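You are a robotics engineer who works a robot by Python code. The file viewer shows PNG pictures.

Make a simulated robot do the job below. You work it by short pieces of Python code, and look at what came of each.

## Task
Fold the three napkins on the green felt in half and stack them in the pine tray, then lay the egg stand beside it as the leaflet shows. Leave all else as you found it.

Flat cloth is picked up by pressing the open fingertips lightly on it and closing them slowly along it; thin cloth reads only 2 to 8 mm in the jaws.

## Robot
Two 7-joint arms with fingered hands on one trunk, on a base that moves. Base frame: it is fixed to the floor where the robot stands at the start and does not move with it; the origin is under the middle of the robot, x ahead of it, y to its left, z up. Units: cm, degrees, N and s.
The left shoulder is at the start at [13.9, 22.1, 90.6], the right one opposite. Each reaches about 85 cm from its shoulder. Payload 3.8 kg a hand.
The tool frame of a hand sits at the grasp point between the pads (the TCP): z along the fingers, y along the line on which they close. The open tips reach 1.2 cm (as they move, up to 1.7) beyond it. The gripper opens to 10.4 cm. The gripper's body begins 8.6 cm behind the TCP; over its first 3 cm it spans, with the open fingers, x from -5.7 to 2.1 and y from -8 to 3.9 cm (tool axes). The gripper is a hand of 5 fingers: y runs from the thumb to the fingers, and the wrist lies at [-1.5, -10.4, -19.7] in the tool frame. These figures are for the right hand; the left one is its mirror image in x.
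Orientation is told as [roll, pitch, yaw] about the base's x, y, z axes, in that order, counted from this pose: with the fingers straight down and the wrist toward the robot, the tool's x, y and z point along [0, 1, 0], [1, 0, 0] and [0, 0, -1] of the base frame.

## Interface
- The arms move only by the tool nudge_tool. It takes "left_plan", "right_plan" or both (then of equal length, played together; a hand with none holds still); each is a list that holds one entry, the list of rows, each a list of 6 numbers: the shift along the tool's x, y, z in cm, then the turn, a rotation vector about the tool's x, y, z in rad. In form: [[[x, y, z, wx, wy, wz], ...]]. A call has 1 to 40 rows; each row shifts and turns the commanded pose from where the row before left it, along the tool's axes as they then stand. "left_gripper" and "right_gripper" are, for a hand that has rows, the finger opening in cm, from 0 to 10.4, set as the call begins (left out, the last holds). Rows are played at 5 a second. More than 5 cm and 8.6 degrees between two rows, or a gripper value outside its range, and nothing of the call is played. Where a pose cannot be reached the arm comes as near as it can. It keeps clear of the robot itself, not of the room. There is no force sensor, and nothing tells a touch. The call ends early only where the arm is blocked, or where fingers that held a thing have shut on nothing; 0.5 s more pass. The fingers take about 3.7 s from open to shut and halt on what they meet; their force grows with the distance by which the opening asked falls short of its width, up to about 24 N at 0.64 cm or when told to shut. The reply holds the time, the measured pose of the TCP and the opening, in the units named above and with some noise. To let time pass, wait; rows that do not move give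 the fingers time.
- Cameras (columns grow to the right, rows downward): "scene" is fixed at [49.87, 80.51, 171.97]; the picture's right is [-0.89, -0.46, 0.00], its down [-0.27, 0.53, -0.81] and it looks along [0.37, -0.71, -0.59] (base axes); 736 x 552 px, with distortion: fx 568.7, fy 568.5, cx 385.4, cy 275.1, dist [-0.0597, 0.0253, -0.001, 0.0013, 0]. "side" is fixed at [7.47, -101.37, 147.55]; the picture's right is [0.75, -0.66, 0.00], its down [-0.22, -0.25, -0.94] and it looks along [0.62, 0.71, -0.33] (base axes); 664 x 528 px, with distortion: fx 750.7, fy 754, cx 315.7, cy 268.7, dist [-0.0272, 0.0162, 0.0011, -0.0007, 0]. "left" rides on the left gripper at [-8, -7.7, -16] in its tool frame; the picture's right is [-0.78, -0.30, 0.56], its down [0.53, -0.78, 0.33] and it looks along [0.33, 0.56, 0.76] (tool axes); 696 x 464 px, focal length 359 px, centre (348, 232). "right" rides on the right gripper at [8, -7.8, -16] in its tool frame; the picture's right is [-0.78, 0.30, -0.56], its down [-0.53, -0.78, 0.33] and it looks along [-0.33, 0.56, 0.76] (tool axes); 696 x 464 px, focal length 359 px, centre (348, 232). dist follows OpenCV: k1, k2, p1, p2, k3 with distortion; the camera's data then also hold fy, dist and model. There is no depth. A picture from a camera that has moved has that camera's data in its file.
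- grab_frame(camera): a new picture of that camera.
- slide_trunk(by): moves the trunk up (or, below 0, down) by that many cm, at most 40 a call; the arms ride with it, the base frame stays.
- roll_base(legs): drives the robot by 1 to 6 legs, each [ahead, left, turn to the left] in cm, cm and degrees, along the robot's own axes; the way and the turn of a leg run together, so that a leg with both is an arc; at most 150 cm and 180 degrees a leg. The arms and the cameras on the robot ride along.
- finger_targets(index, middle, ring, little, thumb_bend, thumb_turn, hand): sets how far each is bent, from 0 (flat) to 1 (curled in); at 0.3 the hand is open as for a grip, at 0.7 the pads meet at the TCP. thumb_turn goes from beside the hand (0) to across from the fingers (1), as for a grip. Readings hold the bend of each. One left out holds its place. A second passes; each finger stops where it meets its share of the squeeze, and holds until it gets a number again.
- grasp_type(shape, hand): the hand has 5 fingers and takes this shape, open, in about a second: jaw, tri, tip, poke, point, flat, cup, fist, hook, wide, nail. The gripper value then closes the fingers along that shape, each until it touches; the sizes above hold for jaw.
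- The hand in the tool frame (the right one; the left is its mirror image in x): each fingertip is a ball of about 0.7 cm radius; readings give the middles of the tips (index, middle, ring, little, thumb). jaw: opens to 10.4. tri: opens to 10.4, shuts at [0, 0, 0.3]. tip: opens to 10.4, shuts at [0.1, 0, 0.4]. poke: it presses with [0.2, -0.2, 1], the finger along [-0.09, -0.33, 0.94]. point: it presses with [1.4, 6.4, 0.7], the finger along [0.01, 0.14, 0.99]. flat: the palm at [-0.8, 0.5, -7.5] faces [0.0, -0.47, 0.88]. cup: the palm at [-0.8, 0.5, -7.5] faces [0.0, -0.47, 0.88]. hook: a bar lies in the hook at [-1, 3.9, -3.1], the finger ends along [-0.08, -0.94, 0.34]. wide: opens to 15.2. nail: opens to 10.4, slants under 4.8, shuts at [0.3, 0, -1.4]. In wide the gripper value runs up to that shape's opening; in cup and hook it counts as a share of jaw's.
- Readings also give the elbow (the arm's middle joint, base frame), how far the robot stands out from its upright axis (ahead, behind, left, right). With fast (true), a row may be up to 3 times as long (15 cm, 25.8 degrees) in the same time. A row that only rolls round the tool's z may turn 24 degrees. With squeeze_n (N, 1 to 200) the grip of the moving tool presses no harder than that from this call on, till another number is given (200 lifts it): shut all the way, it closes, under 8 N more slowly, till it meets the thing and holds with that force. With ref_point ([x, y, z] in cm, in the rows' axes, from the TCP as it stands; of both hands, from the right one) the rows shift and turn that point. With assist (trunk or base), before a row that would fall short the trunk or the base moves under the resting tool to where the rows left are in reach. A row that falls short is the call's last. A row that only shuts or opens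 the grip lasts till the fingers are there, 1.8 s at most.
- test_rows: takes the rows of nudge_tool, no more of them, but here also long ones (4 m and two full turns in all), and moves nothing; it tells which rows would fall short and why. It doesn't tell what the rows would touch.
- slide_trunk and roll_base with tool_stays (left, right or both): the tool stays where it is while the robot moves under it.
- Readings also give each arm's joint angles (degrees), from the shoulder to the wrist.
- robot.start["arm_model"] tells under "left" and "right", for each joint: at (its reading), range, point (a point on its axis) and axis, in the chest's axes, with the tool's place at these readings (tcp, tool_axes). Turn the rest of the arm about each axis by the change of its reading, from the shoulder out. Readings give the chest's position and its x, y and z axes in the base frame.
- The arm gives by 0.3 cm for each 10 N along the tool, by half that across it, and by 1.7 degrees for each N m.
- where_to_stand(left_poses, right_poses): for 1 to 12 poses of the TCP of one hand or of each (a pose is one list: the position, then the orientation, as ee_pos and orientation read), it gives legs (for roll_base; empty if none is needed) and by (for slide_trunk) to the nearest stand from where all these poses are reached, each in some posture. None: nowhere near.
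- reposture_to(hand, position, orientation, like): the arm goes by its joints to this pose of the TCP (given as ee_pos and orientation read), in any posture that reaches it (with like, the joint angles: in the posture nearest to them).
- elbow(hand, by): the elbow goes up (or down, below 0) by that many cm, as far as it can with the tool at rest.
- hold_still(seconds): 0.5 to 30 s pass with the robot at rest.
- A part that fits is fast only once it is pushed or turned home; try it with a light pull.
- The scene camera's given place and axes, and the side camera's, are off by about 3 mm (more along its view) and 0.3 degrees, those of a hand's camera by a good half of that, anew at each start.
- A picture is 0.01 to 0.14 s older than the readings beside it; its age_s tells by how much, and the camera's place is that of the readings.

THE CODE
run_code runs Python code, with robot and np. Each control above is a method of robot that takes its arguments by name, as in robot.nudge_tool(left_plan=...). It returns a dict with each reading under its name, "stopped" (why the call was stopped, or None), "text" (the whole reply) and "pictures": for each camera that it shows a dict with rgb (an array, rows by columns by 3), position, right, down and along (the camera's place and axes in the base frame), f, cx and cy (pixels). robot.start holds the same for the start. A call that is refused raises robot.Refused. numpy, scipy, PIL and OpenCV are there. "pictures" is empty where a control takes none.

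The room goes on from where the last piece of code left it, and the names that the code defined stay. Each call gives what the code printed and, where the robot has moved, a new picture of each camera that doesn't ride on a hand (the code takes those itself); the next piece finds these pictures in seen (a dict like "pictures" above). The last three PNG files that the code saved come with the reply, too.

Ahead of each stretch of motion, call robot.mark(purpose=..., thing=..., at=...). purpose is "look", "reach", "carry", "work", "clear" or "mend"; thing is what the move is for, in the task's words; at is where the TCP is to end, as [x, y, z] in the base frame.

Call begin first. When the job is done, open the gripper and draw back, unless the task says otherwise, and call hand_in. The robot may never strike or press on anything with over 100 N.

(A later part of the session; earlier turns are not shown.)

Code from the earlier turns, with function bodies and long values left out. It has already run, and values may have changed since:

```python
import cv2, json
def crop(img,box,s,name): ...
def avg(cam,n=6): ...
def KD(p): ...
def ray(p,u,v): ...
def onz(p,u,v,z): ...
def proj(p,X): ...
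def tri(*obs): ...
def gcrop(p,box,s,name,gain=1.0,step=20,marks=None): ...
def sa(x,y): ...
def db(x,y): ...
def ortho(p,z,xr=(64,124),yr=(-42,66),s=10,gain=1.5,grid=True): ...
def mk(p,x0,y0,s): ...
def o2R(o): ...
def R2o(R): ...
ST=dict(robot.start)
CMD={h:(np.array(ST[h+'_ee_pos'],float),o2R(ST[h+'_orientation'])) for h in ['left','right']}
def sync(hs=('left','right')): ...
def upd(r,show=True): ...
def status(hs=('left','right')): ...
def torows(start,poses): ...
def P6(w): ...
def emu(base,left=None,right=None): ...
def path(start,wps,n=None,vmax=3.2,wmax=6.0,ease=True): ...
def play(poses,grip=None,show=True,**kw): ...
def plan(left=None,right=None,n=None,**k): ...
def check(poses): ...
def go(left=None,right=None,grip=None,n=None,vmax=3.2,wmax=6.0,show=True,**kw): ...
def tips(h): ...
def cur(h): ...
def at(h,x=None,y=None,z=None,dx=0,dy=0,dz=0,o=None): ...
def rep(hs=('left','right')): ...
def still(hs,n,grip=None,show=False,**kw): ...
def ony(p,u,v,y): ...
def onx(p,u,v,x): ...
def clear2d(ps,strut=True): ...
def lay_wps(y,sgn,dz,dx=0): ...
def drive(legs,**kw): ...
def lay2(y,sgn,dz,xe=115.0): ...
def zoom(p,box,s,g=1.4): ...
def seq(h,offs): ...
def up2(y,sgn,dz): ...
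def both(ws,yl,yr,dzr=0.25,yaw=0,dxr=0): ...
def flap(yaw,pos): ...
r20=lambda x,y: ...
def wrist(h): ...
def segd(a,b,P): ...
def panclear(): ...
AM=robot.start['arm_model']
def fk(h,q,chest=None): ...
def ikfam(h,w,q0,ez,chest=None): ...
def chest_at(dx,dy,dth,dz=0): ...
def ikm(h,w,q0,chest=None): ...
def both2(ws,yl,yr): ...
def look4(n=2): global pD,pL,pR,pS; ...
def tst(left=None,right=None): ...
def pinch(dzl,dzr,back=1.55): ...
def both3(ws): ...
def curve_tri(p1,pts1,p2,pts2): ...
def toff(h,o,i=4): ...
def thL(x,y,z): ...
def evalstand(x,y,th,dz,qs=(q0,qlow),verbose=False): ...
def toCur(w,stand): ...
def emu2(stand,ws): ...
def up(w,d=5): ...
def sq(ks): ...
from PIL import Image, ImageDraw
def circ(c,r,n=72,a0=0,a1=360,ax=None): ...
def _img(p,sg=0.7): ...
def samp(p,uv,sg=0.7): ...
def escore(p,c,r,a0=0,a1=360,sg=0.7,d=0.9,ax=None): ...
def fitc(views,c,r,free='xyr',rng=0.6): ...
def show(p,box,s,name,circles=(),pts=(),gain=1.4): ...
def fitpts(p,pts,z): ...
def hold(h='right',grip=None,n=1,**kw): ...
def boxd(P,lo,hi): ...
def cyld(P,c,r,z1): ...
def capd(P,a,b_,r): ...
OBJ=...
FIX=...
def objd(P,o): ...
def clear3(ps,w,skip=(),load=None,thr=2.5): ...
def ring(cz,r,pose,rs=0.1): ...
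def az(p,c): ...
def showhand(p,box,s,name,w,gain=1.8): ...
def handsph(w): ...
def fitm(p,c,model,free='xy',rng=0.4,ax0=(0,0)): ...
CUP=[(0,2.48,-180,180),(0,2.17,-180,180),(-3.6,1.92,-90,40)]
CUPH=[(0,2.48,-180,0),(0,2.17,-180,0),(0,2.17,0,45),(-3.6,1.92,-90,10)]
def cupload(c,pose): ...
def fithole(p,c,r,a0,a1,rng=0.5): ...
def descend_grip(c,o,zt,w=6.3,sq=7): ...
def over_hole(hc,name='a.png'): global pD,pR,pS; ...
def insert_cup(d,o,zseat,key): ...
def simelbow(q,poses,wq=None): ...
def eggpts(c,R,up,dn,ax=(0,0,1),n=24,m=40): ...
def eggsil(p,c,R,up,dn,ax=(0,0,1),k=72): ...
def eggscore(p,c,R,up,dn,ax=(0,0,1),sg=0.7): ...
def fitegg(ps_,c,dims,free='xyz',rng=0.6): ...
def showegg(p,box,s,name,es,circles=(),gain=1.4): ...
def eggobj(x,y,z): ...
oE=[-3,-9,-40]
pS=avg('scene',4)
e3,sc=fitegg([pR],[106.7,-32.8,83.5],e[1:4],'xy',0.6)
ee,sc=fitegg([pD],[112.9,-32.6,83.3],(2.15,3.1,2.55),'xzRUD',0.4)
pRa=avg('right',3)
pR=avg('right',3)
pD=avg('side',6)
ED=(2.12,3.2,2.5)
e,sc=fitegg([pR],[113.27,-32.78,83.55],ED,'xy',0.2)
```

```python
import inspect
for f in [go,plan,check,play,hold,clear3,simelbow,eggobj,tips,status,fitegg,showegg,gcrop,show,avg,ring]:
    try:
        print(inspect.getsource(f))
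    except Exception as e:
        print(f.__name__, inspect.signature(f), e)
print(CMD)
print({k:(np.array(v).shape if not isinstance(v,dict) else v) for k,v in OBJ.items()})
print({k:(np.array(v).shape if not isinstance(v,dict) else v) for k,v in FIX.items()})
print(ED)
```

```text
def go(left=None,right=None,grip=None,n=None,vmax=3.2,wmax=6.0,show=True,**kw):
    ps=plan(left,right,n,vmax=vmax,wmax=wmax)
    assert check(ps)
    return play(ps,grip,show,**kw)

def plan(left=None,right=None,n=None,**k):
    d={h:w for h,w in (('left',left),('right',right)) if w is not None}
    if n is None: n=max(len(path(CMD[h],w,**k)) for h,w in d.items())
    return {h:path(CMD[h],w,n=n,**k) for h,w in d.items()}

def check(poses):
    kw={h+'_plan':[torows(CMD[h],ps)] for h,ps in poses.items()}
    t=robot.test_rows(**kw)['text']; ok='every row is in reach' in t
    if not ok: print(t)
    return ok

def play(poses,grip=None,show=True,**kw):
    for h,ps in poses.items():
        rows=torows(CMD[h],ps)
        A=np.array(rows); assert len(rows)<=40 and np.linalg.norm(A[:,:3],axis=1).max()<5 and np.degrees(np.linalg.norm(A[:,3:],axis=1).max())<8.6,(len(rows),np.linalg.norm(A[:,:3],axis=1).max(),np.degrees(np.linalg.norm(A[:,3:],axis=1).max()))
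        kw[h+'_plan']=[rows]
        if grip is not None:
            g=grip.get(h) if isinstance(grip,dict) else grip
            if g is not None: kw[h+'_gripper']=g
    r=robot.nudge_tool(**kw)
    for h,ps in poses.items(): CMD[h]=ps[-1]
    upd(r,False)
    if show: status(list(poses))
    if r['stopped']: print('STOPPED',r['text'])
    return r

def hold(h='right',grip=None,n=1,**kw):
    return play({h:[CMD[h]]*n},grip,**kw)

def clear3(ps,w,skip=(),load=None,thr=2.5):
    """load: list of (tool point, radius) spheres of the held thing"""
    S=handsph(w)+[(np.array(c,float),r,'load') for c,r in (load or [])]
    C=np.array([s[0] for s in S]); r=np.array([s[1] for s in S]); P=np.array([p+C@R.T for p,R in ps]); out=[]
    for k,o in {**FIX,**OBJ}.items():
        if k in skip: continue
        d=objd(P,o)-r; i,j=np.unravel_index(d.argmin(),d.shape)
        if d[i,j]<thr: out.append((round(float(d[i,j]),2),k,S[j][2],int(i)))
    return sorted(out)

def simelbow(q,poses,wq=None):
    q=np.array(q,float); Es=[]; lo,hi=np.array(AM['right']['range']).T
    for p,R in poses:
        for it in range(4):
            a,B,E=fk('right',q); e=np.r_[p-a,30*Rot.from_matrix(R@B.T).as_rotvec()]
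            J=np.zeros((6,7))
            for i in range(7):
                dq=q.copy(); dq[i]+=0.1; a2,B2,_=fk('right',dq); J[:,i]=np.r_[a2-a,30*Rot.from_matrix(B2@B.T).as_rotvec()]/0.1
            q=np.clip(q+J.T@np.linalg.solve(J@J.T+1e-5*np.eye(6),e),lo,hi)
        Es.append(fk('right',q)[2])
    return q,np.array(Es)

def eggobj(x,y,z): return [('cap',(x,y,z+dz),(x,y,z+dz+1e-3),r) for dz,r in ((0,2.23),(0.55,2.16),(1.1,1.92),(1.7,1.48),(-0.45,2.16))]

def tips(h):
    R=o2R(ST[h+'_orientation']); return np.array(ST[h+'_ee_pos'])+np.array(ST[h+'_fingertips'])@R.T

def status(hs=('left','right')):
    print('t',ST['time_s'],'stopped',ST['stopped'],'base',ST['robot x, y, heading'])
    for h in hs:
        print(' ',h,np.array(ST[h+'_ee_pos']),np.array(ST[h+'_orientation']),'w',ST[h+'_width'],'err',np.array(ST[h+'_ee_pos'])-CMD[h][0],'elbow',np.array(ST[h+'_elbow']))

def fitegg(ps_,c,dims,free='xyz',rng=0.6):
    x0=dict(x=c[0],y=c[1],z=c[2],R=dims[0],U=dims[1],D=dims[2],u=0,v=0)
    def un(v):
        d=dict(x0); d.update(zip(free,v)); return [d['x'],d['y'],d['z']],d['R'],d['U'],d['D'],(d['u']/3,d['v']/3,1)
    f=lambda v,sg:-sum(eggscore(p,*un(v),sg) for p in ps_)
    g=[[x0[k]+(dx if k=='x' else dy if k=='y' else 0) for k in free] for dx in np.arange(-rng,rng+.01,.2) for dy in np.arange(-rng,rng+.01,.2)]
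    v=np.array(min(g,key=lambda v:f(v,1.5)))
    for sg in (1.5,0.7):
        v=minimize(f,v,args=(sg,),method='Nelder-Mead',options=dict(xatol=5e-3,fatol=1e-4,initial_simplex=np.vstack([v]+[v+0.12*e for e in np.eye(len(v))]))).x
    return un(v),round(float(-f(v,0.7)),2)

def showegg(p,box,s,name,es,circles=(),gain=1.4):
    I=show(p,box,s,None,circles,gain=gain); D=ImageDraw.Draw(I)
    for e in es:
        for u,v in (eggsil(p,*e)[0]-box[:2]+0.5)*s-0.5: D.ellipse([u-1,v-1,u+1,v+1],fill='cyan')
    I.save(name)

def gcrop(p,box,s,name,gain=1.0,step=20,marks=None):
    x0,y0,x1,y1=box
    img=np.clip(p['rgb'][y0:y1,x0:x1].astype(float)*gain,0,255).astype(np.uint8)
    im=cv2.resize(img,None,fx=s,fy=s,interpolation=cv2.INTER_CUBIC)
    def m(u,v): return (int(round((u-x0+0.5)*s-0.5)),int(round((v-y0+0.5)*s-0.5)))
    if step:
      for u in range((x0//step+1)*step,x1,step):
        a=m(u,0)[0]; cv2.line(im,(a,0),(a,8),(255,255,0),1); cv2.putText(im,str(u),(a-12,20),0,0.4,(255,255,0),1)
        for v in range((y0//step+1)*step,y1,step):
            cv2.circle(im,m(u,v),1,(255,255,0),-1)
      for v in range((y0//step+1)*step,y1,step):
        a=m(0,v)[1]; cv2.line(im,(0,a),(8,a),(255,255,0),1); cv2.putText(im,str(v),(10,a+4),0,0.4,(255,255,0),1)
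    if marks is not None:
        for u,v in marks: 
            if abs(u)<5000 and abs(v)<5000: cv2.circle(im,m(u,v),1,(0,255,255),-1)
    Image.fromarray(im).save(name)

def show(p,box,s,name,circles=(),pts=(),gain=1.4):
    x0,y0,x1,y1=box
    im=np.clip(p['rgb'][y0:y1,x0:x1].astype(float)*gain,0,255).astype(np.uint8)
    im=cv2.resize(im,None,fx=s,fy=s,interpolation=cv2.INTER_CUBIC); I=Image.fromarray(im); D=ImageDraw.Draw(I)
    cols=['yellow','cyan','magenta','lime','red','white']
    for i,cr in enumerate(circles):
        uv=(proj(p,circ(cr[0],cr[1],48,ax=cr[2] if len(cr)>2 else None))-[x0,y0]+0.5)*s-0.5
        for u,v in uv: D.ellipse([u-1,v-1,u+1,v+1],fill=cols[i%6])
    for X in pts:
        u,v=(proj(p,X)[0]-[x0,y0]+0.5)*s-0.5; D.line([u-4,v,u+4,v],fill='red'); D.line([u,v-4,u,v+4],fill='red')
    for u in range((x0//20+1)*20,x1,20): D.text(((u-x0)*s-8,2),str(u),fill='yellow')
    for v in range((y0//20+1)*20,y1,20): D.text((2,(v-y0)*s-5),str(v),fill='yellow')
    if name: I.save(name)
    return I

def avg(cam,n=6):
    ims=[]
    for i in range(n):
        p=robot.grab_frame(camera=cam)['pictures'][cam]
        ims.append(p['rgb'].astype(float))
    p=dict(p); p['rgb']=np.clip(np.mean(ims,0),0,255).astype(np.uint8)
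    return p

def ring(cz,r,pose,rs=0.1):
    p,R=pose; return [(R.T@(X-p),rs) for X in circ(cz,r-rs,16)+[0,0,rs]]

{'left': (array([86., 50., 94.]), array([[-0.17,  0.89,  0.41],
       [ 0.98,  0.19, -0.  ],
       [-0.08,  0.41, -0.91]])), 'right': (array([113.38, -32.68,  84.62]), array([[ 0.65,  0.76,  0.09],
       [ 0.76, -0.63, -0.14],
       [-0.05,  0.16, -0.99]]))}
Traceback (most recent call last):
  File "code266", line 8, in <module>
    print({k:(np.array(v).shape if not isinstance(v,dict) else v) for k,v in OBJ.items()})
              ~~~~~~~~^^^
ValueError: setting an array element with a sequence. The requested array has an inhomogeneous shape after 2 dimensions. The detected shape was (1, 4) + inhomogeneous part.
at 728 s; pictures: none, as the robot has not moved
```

```python
for k,v in {**FIX,**OBJ}.items(): print(k, v if len(v)<3 else (v[:2],len(v)))
print(ED)
robot.grab_frame(camera='scene')
pS=avg('scene',4); pD=avg('side',4); pR=avg('right',4)
Image.fromarray(pS['rgb']).save('a.png'); Image.fromarray(pD['rgb']).save('b.png'); Image.fromarray(pR['rgb']).save('c.png')
status(); print(tips('right'))
print(ST.keys())
```

```text
shelf [('box', (100.4, 12.1, 111.2), (121, 57.4, 114))]
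strut [('cap', (103, 18.5, 111.3), (120, 18.5, 98.3), 0.7), ('cap', (119.6, 18.5, 97.5), (119.6, 18.5, 111), 0.9)]
wall [('box', (121.7, -38, 0), (130, 100, 200))]
board [('box', (100.9, -1.7, 80), (117.8, 24.4, 82.85))]
tray [('box', (99.4, 25.3, 80), (118.1, 56, 83.1))]
felt [('box', (69.7, -36.3, 70), (120, 56, 80.42))]
shaker [('cyl', (112.4, -15.5), 1.47, 87.3)]
rack [('box', (89.9, -36, 80), (117, -28.7, 82.1))]
e1 ([('cap', (93.4, -32.5, 83.5), (93.4, -32.5, 83.501), 2.23), ('cap', (93.4, -32.5, 84.05), (93.4, -32.5, 84.051), 2.16)], 5)
e2 ([('cap', (100.05, -32.5, 83.5), (100.05, -32.5, 83.501), 2.23), ('cap', (100.05, -32.5, 84.05), (100.05, -32.5, 84.051), 2.16)], 5)
e3 ([('cap', (106.7, -32.5, 83.5), (106.7, -32.5, 83.501), 2.23), ('cap', (106.7, -32.5, 84.05), (106.7, -32.5, 84.051), 2.16)], 5)
e4 ([('cap', (113.35, -32.5, 83.5), (113.35, -32.5, 83.501), 2.23), ('cap', (113.35, -32.5, 84.05), (113.35, -32.5, 84.051), 2.16)], 5)
pot [('cyl', (113.1, 11.5), 2.8, 86.5), ('cyl', (113.1, 11.5), 1.02, 88.5)]
cFL [('cyl', (113.6, 20.08), 2.48, 85.15)]
cFR [('cyl', (np.float64(113.52), np.float64(3.04)), 2.48, 85.15)]
cNL [('cyl', (np.float64(105.42), np.float64(19.83)), 2.48, 85.15)]
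cNR [('cyl', (np.float64(105.24), np.float64(2.86)), 2.48, 85.15)]
(2.12, 3.2, 2.5)
t 727.5 stopped None base [38.51, 22.14, 21.0]
  left [85.97 50.01 93.98] [ -5.2 -23.9  12. ] w 2.58 err [-0.03  0.01 -0.02] elbow [ 45.81  73.59 109.69]
  right [113.34 -32.68  84.66] [ -2.8  -9.  -39.9] w 3.38 err [-0.04  0.    0.04] elbow [ 70.6 -17.7  99.8]
[[115.53 -33.45  84.61]
 [114.61 -34.91  84.72]
 [110.66 -33.36  90.49]
 [109.87 -34.    91.07]
 [111.2  -31.    83.95]]
dict_keys(['stopped', 'text', 'time_s', 'left_ee_pos', 'left_orientation', 'left_width', 'left_shape', 'left_bend', 'left_fingertips', 'left_joint angles', 'left_elbow', 'right_ee_pos', 'right_orientation', 'right_width', 'right_shape', 'right_bend', 'right_fingertips', 'right_joint angles', 'right_elbow', 'trunk travel left (down, up)', 'robot x, y, heading', 'stands out', 'chest position', 'chest axes', 'pictures', 'arm_model', "left joints allow a turn about the tool's z of", "right joints allow a turn about the tool's z of"])
at 728 s; pictures: a.png, b.png, c.png
```

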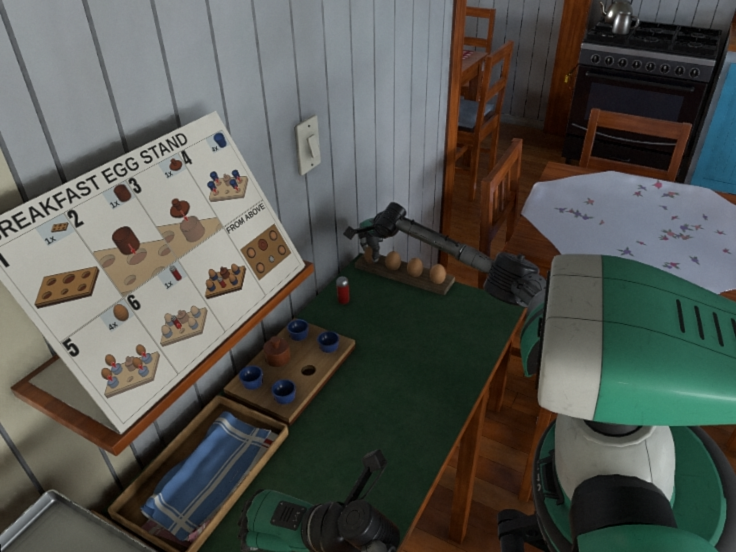

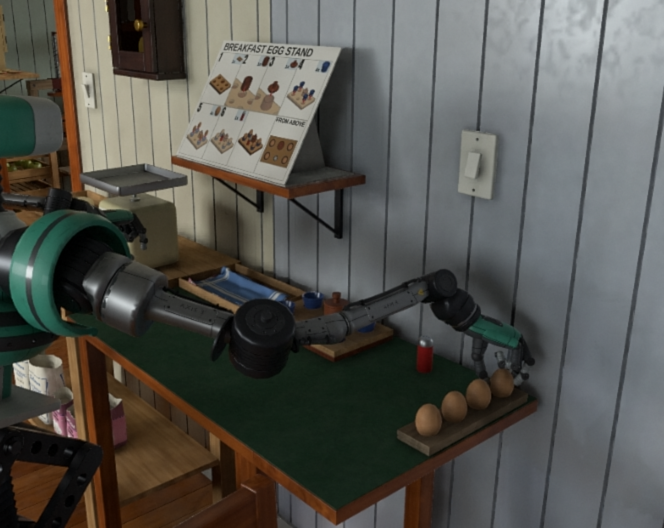

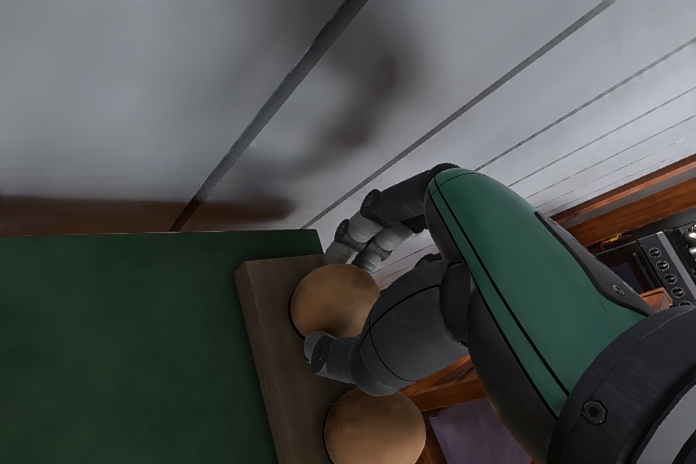

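```python
pS=avg('scene',10)
gcrop(pS,(50,200,300,430),4,'a.png',1.3,0)
gcrop(pR,(270,200,450,420),4,'b.png',1.8,0)
p,R=CMD['right']
egg_t=R.T@(np.array([113.32,-32.88,83.55])-p); up_t=R.T@np.array([0,0,1.])
print(egg_t,up_t)
def eggload(egg_t,up_t): return [(egg_t+up_t*dz,r) for dz,r in ((0,2.14),(0.55,2.08),(1.1,1.85),(1.7,1.45),(-0.4,2.1))]
for o in ([-3,-9,5],[-3,-10,5],[-3,-9,-10],[-3,-9,-20],[-3,-9,15]):
    R2=o2R(o); print(o,R2@egg_t,R2@up_t)
    tcp=np.array([113.6,20.0,85.6])-R2@egg_t
    print(tcp,clear3([(tcp,R2)],3.4,skip=('cFL','board')),clear3([(tcp,R2)],5.8,skip=('board',)))
```

```text
[-0.14 -0.09  1.08] [-0.05  0.16 -0.99]
[-3, -9, 5] [ 0.1  -0.18 -1.07] [-0.  0.  1.]
[113.5   20.18  86.67] [(1.74, 'strut', 'wrist', 0), (2.05, 'shelf', 'wrist', 0), (2.31, 'cNL', 'thumb', 0)] [(0.5, 'cFL', 'thumb', 0), (1.28, 'cNL', 'thumb', 0), (1.74, 'strut', 'wrist', 0), (2.05, 'shelf', 'wrist', 0)]
[-3, -10, 5] [ 0.12 -0.18 -1.07] [-0.02 -0.    1.  ]
[113.48  20.18  86.67] [(2.13, 'strut', 'wrist', 0), (2.26, 'cNL', 'thumb', 0), (2.3, 'shelf', 'wrist', 0)] [(0.47, 'cFL', 'thumb', 0), (1.22, 'cNL', 'thumb', 0), (2.13, 'strut', 'wrist', 0), (2.3, 'shelf', 'wrist', 0)]
[-3, -9, -10] [ 0.05 -0.2  -1.07] [ 0. -0.  1.]
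[113.55  20.2   86.67] [(2.05, 'shelf', 'wrist', 0), (2.45, 'cNL', 'thumb', 0), (2.5, 'strut', 'finger', 0)] [(0.48, 'cFL', 'thumb', 0), (1.47, 'cNL', 'thumb', 0), (2.05, 'shelf', 'wrist', 0), (2.5, 'strut', 'finger', 0)]
[-3, -9, -20] [ 0.01 -0.21 -1.07] [-0. -0.  1.]
[113.59  20.21  86.67] [(2.05, 'shelf', 'wrist', 0)] [(0.47, 'cFL', 'thumb', 0), (1.81, 'cNL', 'thumb', 0), (2.05, 'shelf', 'wrist', 0)]
[-3, -9, 15] [ 0.13 -0.16 -1.07] [-0. -0.  1.]
[113.47  20.16  86.67] [(1.83, 'strut', 'wrist', 0), (2.05, 'shelf', 'wrist', 0), (2.36, 'cNL', 'thumb', 0)] [(0.51, 'cFL', 'thumb', 0), (1.39, 'cNL', 'thumb', 0), (1.83, 'strut', 'wrist', 0), (2.05, 'shelf', 'wrist', 0)]
at 728 s; pictures: a.png, b.png
```

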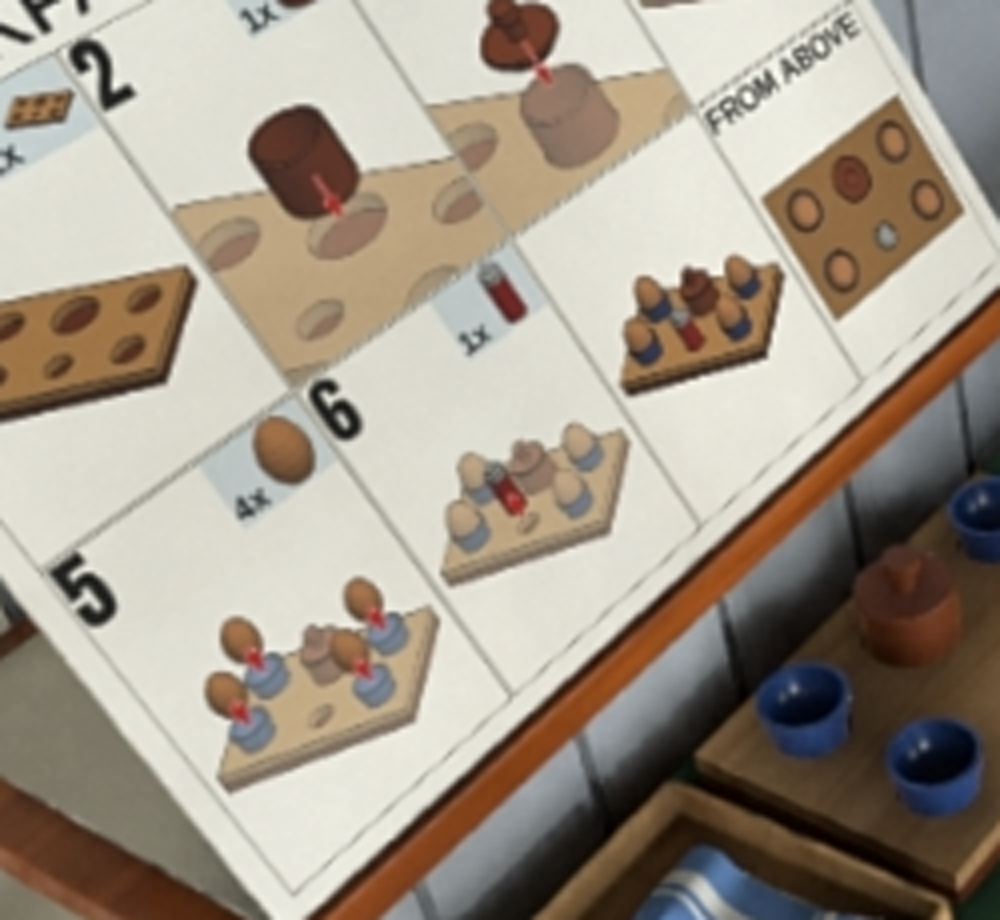

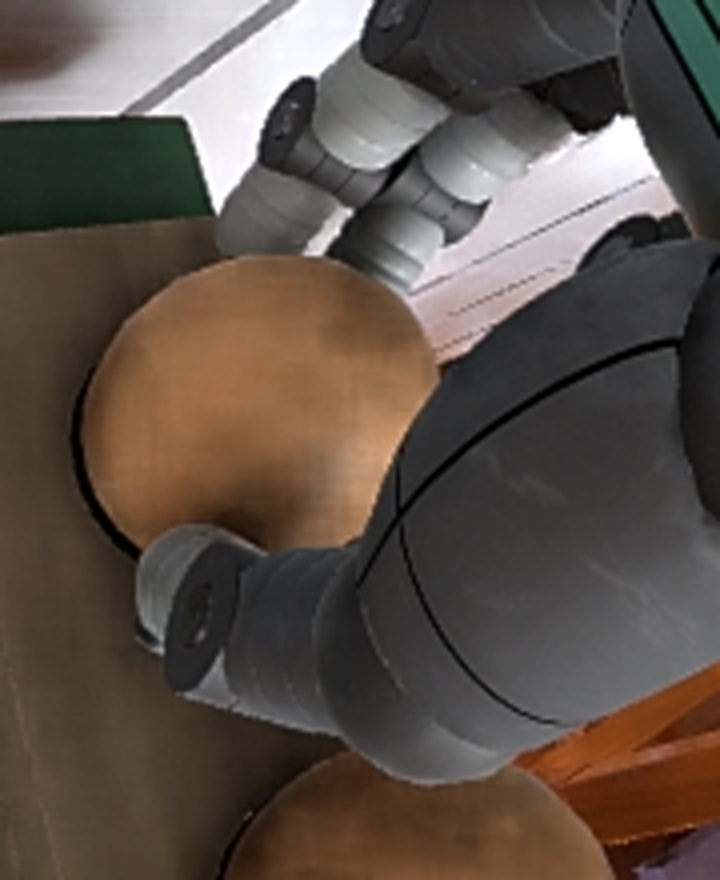

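```python
OBJ.pop('e4',None)
robot.mark(purpose='carry',thing='egg',at=[113.5,20.1,86.7])
pR0=pR
r=go(right=[[113.38,-32.68,86.8,-3,-9,-40]],n=4)
robot.grab_frame(camera='right'); pR=avg('right',4)
a=pR0['rgb'][200:420,270:450]; b=pR['rgb'][200:420,270:450]
im=np.clip(np.hstack([a,b]).astype(float)*1.7,0,255).astype(np.uint8)
Image.fromarray(cv2.resize(im,None,fx=3,fy=3,interpolation=cv2.INTER_CUBIC)).save('a.png')
print(tips('right'))
```

```text
t 728.7 stopped None base [38.51, 22.14, 21.0]
  right [113.31 -32.62  86.82] [ -2.8  -9.  -39.9] w 3.5 err [-0.07  0.06  0.02] elbow [ 70.71 -17.81 100.5 ]
[[115.5  -33.39  86.77]
 [114.43 -34.8   86.84]
 [110.71 -33.27  92.91]
 [109.84 -34.07  93.45]
 [111.12 -30.91  86.1 ]]
at 729 s; pictures: scene, side, a.png
```

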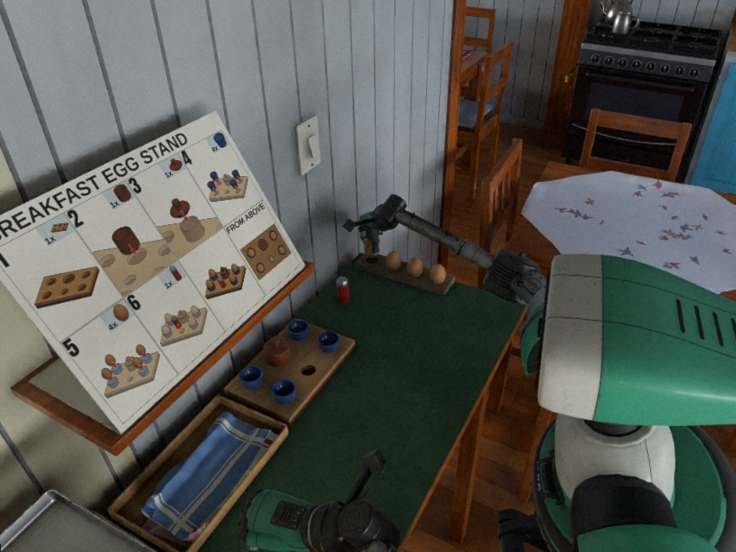

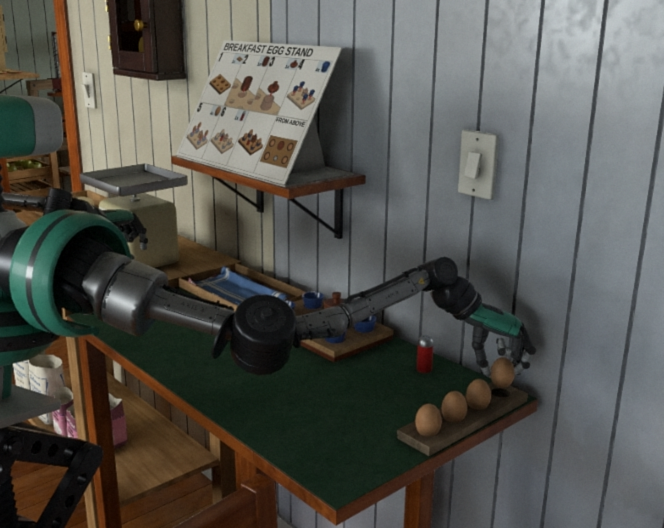

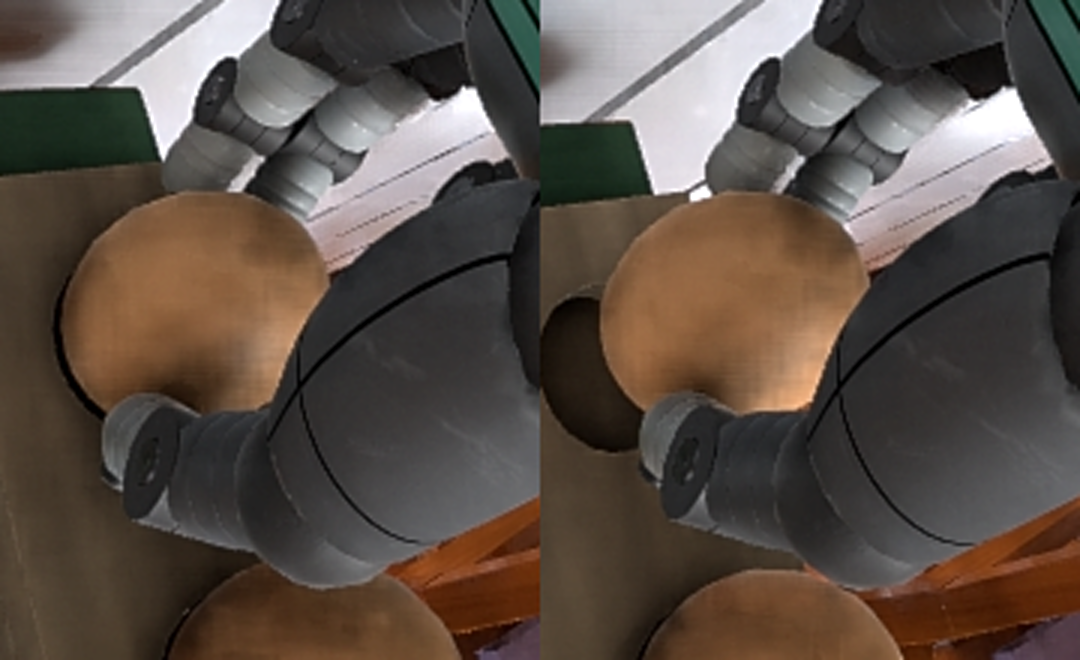

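```python
L=eggload(egg_t,up_t)
W=[[111.5,-28.5,89.3,-3,-10,-36],[106.0,-15,89.8,-3,-13,-25],[104.8,3,89.7,-3,-16,-12],[105.6,13,89.6,-3,-17,-7],[109.0,19.2,89.5,-3,-17,-5],[113.0,20.1,89.3,-3,-17,-5]]
ps=plan(right=W,vmax=2.8)
print(len(ps['right']),check(ps))
print(clear3(ps['right'],3.5,load=L,thr=3))
q,Es=simelbow(ST['right_joint angles'],ps['right']); print(q,Es[::4],Es[-1])
for pit in (-12,-14,-17,-20):
  for yaw in (-15,-5,5):
    R2=o2R([-3,pit,yaw]); tcp=np.array([113.6,20.0,88.1])-R2@egg_t
    print(pit,yaw,tcp,clear3([(tcp,R2)],3.5,load=L,thr=2.2))
```

```text
30 True
[(0.61, 'cFL', 'load', 29), (0.95, 'cNL', 'load', 23), (0.98, 'cNR', 'load', 18), (1.24, 'rack', 'load', 0), (1.91, 'strut', 'finger', 29), (2.2, 'shelf', 'wrist', 29), (2.27, 'e3', 'load', 2), (2.73, 'shaker', 'finger', 10), (2.74, 'pot', 'load', 21), (2.91, 'board', 'load', 29), (2.92, 'felt', 'load', 0)]
[ 63.83  37.12 -39.97  92.09  11.23 -83.64  53.62] [[ 70.73 -17.77 100.43]
 [ 68.01 -20.15 102.02]
 [ 63.8  -21.76 100.1 ]
 [ 63.63 -21.7   99.66]
 [ 67.38 -20.84 103.57]
 [ 72.31 -13.97  95.63]
 [ 76.51  -5.99  93.77]
 [ 77.81  -3.44  94.37]] [77.86 -3.35 94.42]
-12 -15 [113.52  20.22  89.16] [(0.34, 'shelf', 'wrist', 0), (0.45, 'cFL', 'load', 0), (1.38, 'strut', 'finger', 0)]
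-12 -5 [113.48  20.2   89.16] [(0.42, 'shelf', 'wrist', 0), (0.45, 'cFL', 'load', 0), (1.36, 'strut', 'finger', 0)]
-12 5 [113.45  20.18  89.16] [(0.41, 'shelf', 'wrist', 0), (0.45, 'cFL', 'load', 0), (0.93, 'strut', 'wrist', 0)]
-14 -15 [113.48  20.23  89.16] [(0.45, 'cFL', 'load', 0), (0.97, 'shelf', 'wrist', 0), (1.56, 'strut', 'finger', 0)]
-14 -5 [113.44  20.21  89.16] [(0.45, 'cFL', 'load', 0), (1.09, 'shelf', 'wrist', 0), (1.54, 'strut', 'finger', 0)]
-14 5 [113.41  20.18  89.16] [(0.45, 'cFL', 'load', 0), (1.07, 'shelf', 'wrist', 0), (1.55, 'strut', 'finger', 0)]
-17 -15 [113.43  20.24  89.15] [(0.45, 'cFL', 'load', 0), (1.86, 'strut', 'finger', 0), (2.01, 'shelf', 'wrist', 0)]
-17 -5 [113.39  20.21  89.15] [(0.45, 'cFL', 'load', 0), (1.83, 'strut', 'finger', 0), (2.17, 'shelf', 'wrist', 0)]
-17 5 [113.35  20.17  89.15] [(0.45, 'cFL', 'load', 0), (1.81, 'strut', 'finger', 0), (2.15, 'shelf', 'wrist', 0)]
-20 -15 [113.37  20.26  89.13] [(0.46, 'cFL', 'load', 0), (2.19, 'strut', 'finger', 0)]
-20 -5 [113.33  20.22  89.13] [(0.46, 'cFL', 'load', 0), (2.14, 'strut', 'finger', 0)]
-20 5 [113.3   20.17  89.13] [(0.46, 'cFL', 'load', 0), (2.09, 'strut', 'finger', 0)]
at 729 s; pictures: scene, side
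```

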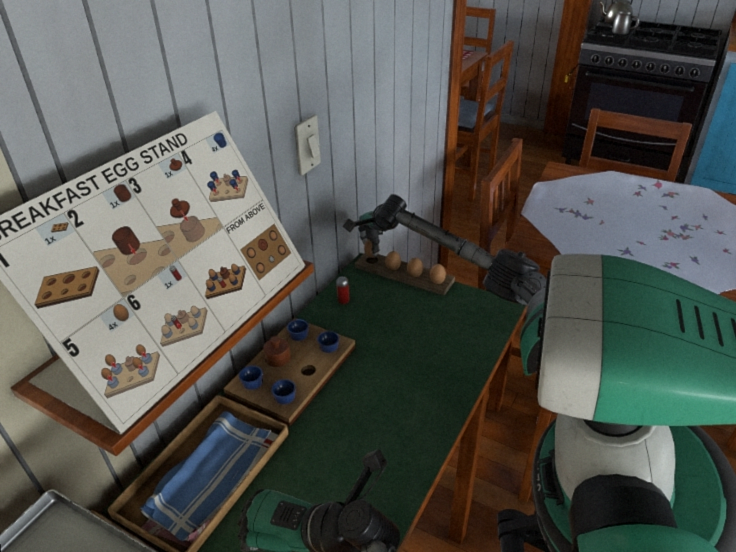

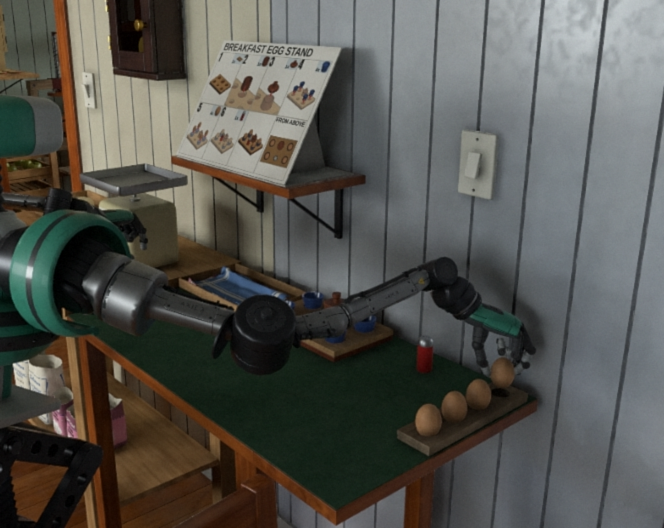

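```python
print(np.array(AM['right']['range']))
W=[[111.5,-28.5,89.5,-3,-10,-36],[106.0,-15,90.2,-3,-13,-24],[104.8,3,90.1,-3,-16,-10],[105.6,13,90.0,-3,-17,-3],[108.6,18.9,89.8,-3,-17,0],[112.0,20.0,89.6,-3,-17.5,0]]
ps=plan(right=W,vmax=2.8)
print(len(ps['right']),check(ps))
print(clear3(ps['right'],3.5,load=L,thr=2.5))
fin=path(ps['right'][-1],[[113.2,20.1,88.9,-3,-16,0],[113.5,20.1,86.6,-3,-10,0]],n=6)
print(check({'right':ps['right']+fin}))
q,Es=simelbow(ST['right_joint angles'],ps['right']+fin); print(q,Es[-8:])
r=play(ps)
robot.grab_frame(camera='right'); pR=avg('right',5); pS=avg('scene',5)
Image.fromarray(np.clip(pR['rgb']*1.5,0,255).astype(np.uint8)).save('a.png')
gcrop(pS,(200,280,370,430),6,'b.png',1.5,0)
print(ST['right_joint angles'])
```

```text
[[ -66.  170.]
 [ -23.  147.]
 [-147.  147.]
 [   2.  144.]
 [-164.  164.]
 [-115.  115.]
 [-172.  172.]]
30 True
[(0.91, 'cFL', 'load', 29), (1.24, 'rack', 'load', 0), (1.25, 'cNL', 'load', 24), (1.39, 'cNR', 'load', 18), (2.27, 'strut', 'finger', 29), (2.29, 'e3', 'load', 2)]
True
[ 62.78  34.96 -36.07  86.27  17.39 -80.75  44.61] [[76.87 -4.58 93.43]
 [76.93 -4.48 93.46]
 [77.05 -4.24 93.53]
 [77.34 -3.67 93.68]
 [77.45 -3.37 93.71]
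 [77.58 -3.02 93.75]
 [77.71 -2.66 93.79]
 [77.77 -2.52 93.81]]
t 735.2 stopped None base [38.51, 22.14, 21.0]
  right [111.91  20.    89.61] [ -2.9 -17.3   0.1] w 3.38 err [-0.09  0.    0.01] elbow [76.89 -4.6  93.49]
[59.9, 38.7, -35.7, 96.8, 13.1, -81.6, 48.9]
at 735 s; pictures: scene, side, a.png, b.png
```

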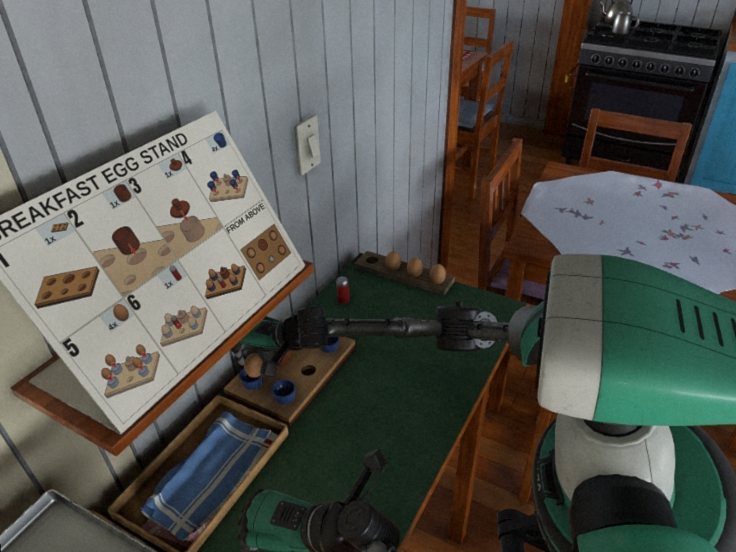

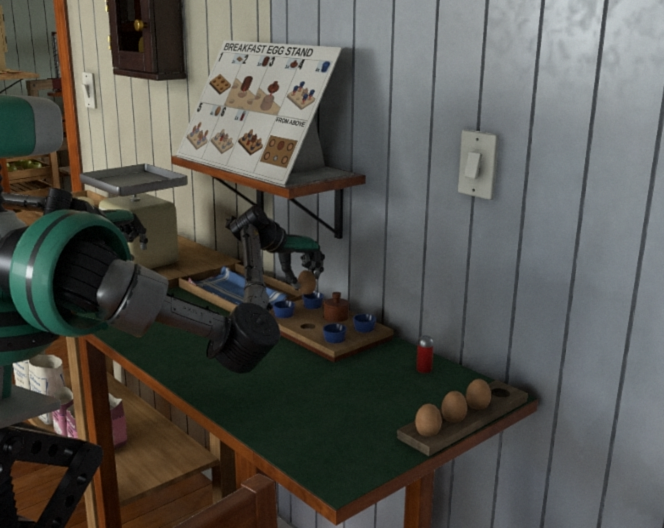

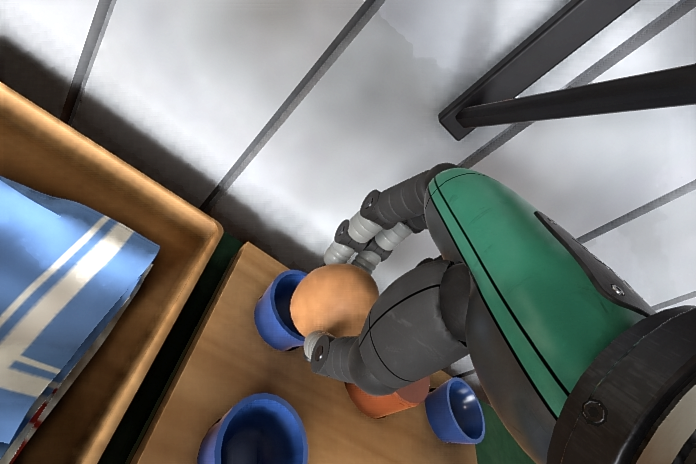

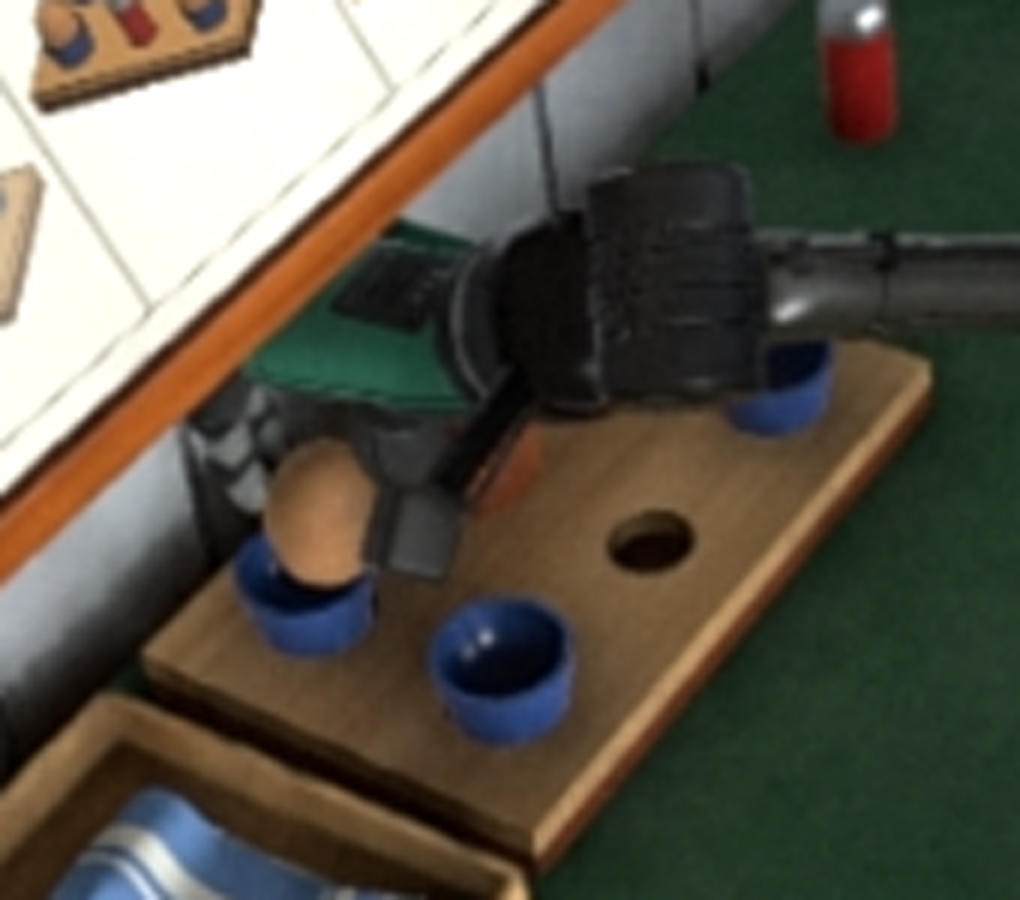

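```python
print(CUP,CUPH)
p,R=np.array(ST['right_ee_pos']),o2R(ST['right_orientation'])
eg=p+R@egg_t; u=R@up_t
print(eg,u)
showegg(pR,np.array((190,240,420,464)),4,'a.png',[(eg,2.12,3.2,2.5,u)],circles=[((113.6,20.08,85.15),2.48),((113.6,20.08,85.15),2.17),((105.42,19.83,85.15),2.48),((105.42,19.83,85.15),2.17)])
```

```text
[(0, 2.48, -180, 180), (0, 2.17, -180, 180), (-3.6, 1.92, -90, 40)] [(0, 2.48, -180, 0), (0, 2.17, -180, 0), (0, 2.17, 0, 45), (-3.6, 1.92, -90, 10)]
[112.15  19.81  88.56] [-0.14 -0.    0.99]
at 735 s; pictures: a.png
```

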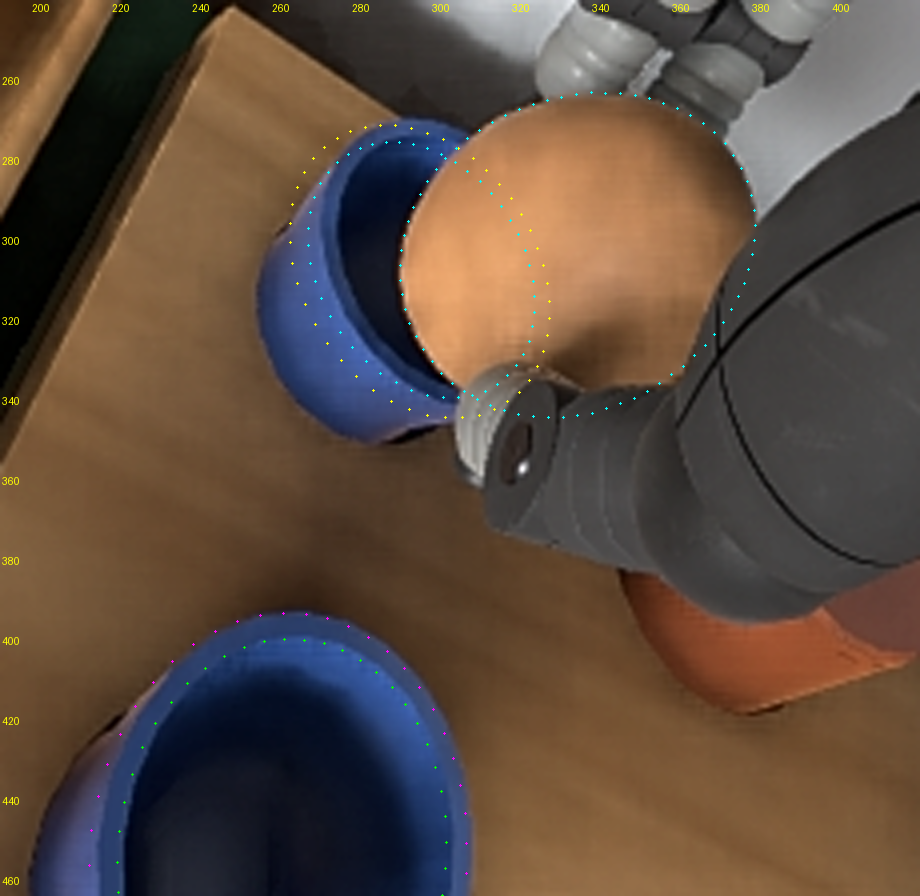

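```python
pR=avg('right',8)
res=fitm(pR,(113.8,19.7,85.15),[(0,2.48,-150,10),(0,2.17,-150,10)],'xy',0.6); print(res[:3])
res2=fitm(pR,(105.5,19.7,85.15),[(0,2.48,-220,-90),(0,2.17,-220,-70)],'xy',0.4); print(res2[:3])
res3=fitm(pR,(113.6,2.9,85.15),[(0,2.48,-100,180),(0,2.17,-100,180)],'xy',0.6); print(res3[:3])
ee=fitegg([pR],eg,ED,'xy',0.2); print(ee)
showegg(pR,np.array((190,240,500,464)),3,'a.png',[ee[0]],circles=res[3]+res2[3]+res3[3])
```

```text
(array([114.02,  19.68,  85.15]), array([0., 0., 1.]), 1.431)
(array([105.49,  19.76,  85.15]), array([0., 0., 1.]), 0.948)
(array([113.42,   2.87,  85.15]), array([0., 0., 1.]), 2.698)
(([np.float64(112.0714419182847), np.float64(19.837862374518153), np.float64(88.5628124706183)], 2.12, 3.2, 2.5, (0.0, 0.0, 1)), 0.93)
at 735 s; pictures: a.png
```

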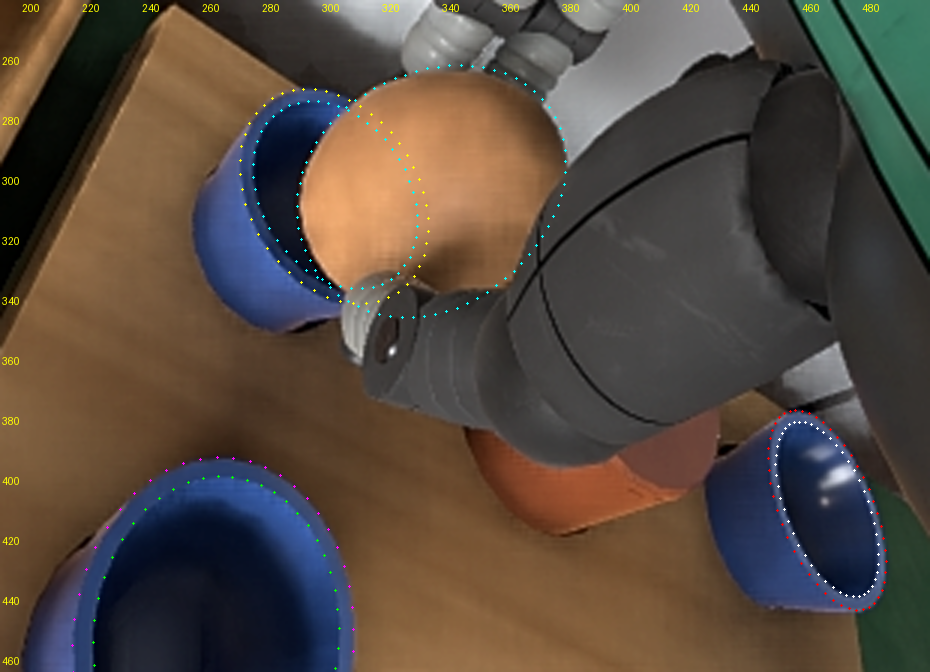

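```python
OBJ['cFL']=[('cyl',(113.9,19.75),2.48,85.15)]
def rimclear(ps,c,L):
    ringp=circ((c[0],c[1],85.15),2.17,48); out=[]
    for p,R in ps:
        out.append(round(min(np.linalg.norm(ringp-(p+R@t),axis=1).min()-r for t,r in L),2))
    return out
def egg_tcp(c,ze,o): 
    return list(np.array([c[0],c[1],ze])-o2R(o)@egg_t)+list(o)
c=(113.9,19.75)
W=[egg_tcp((113.5,19.76),88.0,[-3,-16.5,0]),egg_tcp(c,86.9,[-3,-13.5,0]),egg_tcp(c,85.68,[-3,-10,0])]
print(np.array(W))
ps=plan(right=W,n=8)
print(check(ps),rimclear(ps['right'],c,L),clear3(ps['right'],3.45,skip=('board',),thr=2.2))
r=play(ps)
robot.grab_frame(camera='right'); pR=avg('right',5); pD=avg('side',5)
gcrop(pR,(230,220,450,420),4,'a.png',1.4,0)
gcrop(pD,(255,225,395,355),7,'b.png',1.8,0)
print(tips('right'))
```

```text
[[113.28  19.95  89.05  -3.   -16.5    0.  ]
 [113.73  19.94  87.96  -3.   -13.5    0.  ]
 [113.8   19.94  86.75  -3.   -10.     0.  ]]
True [np.float64(0.96), np.float64(0.98), np.float64(0.91), np.float64(0.67), np.float64(0.34), np.float64(0.13), np.float64(0.07), np.float64(0.07)] [(0.08, 'cFL', 'thumb', 7), (1.86, 'strut', 'finger', 2), (2.02, 'shelf', 'wrist', 3)]
t 737.1 stopped None base [38.51, 22.14, 21.0]
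  right [113.65  19.99  86.74] [ -2.9 -10.    0.2] w 3.38 err [-0.15  0.05 -0.01] elbow [77.81 -2.5  93.91]
[[115.82  20.81  86.73]
 [115.91  19.04  86.8 ]
 [112.02  17.74  93.13]
 [111.84  16.74  93.64]
 [110.91  20.06  85.94]]
at 737 s; pictures: scene, side, a.png, b.png
```

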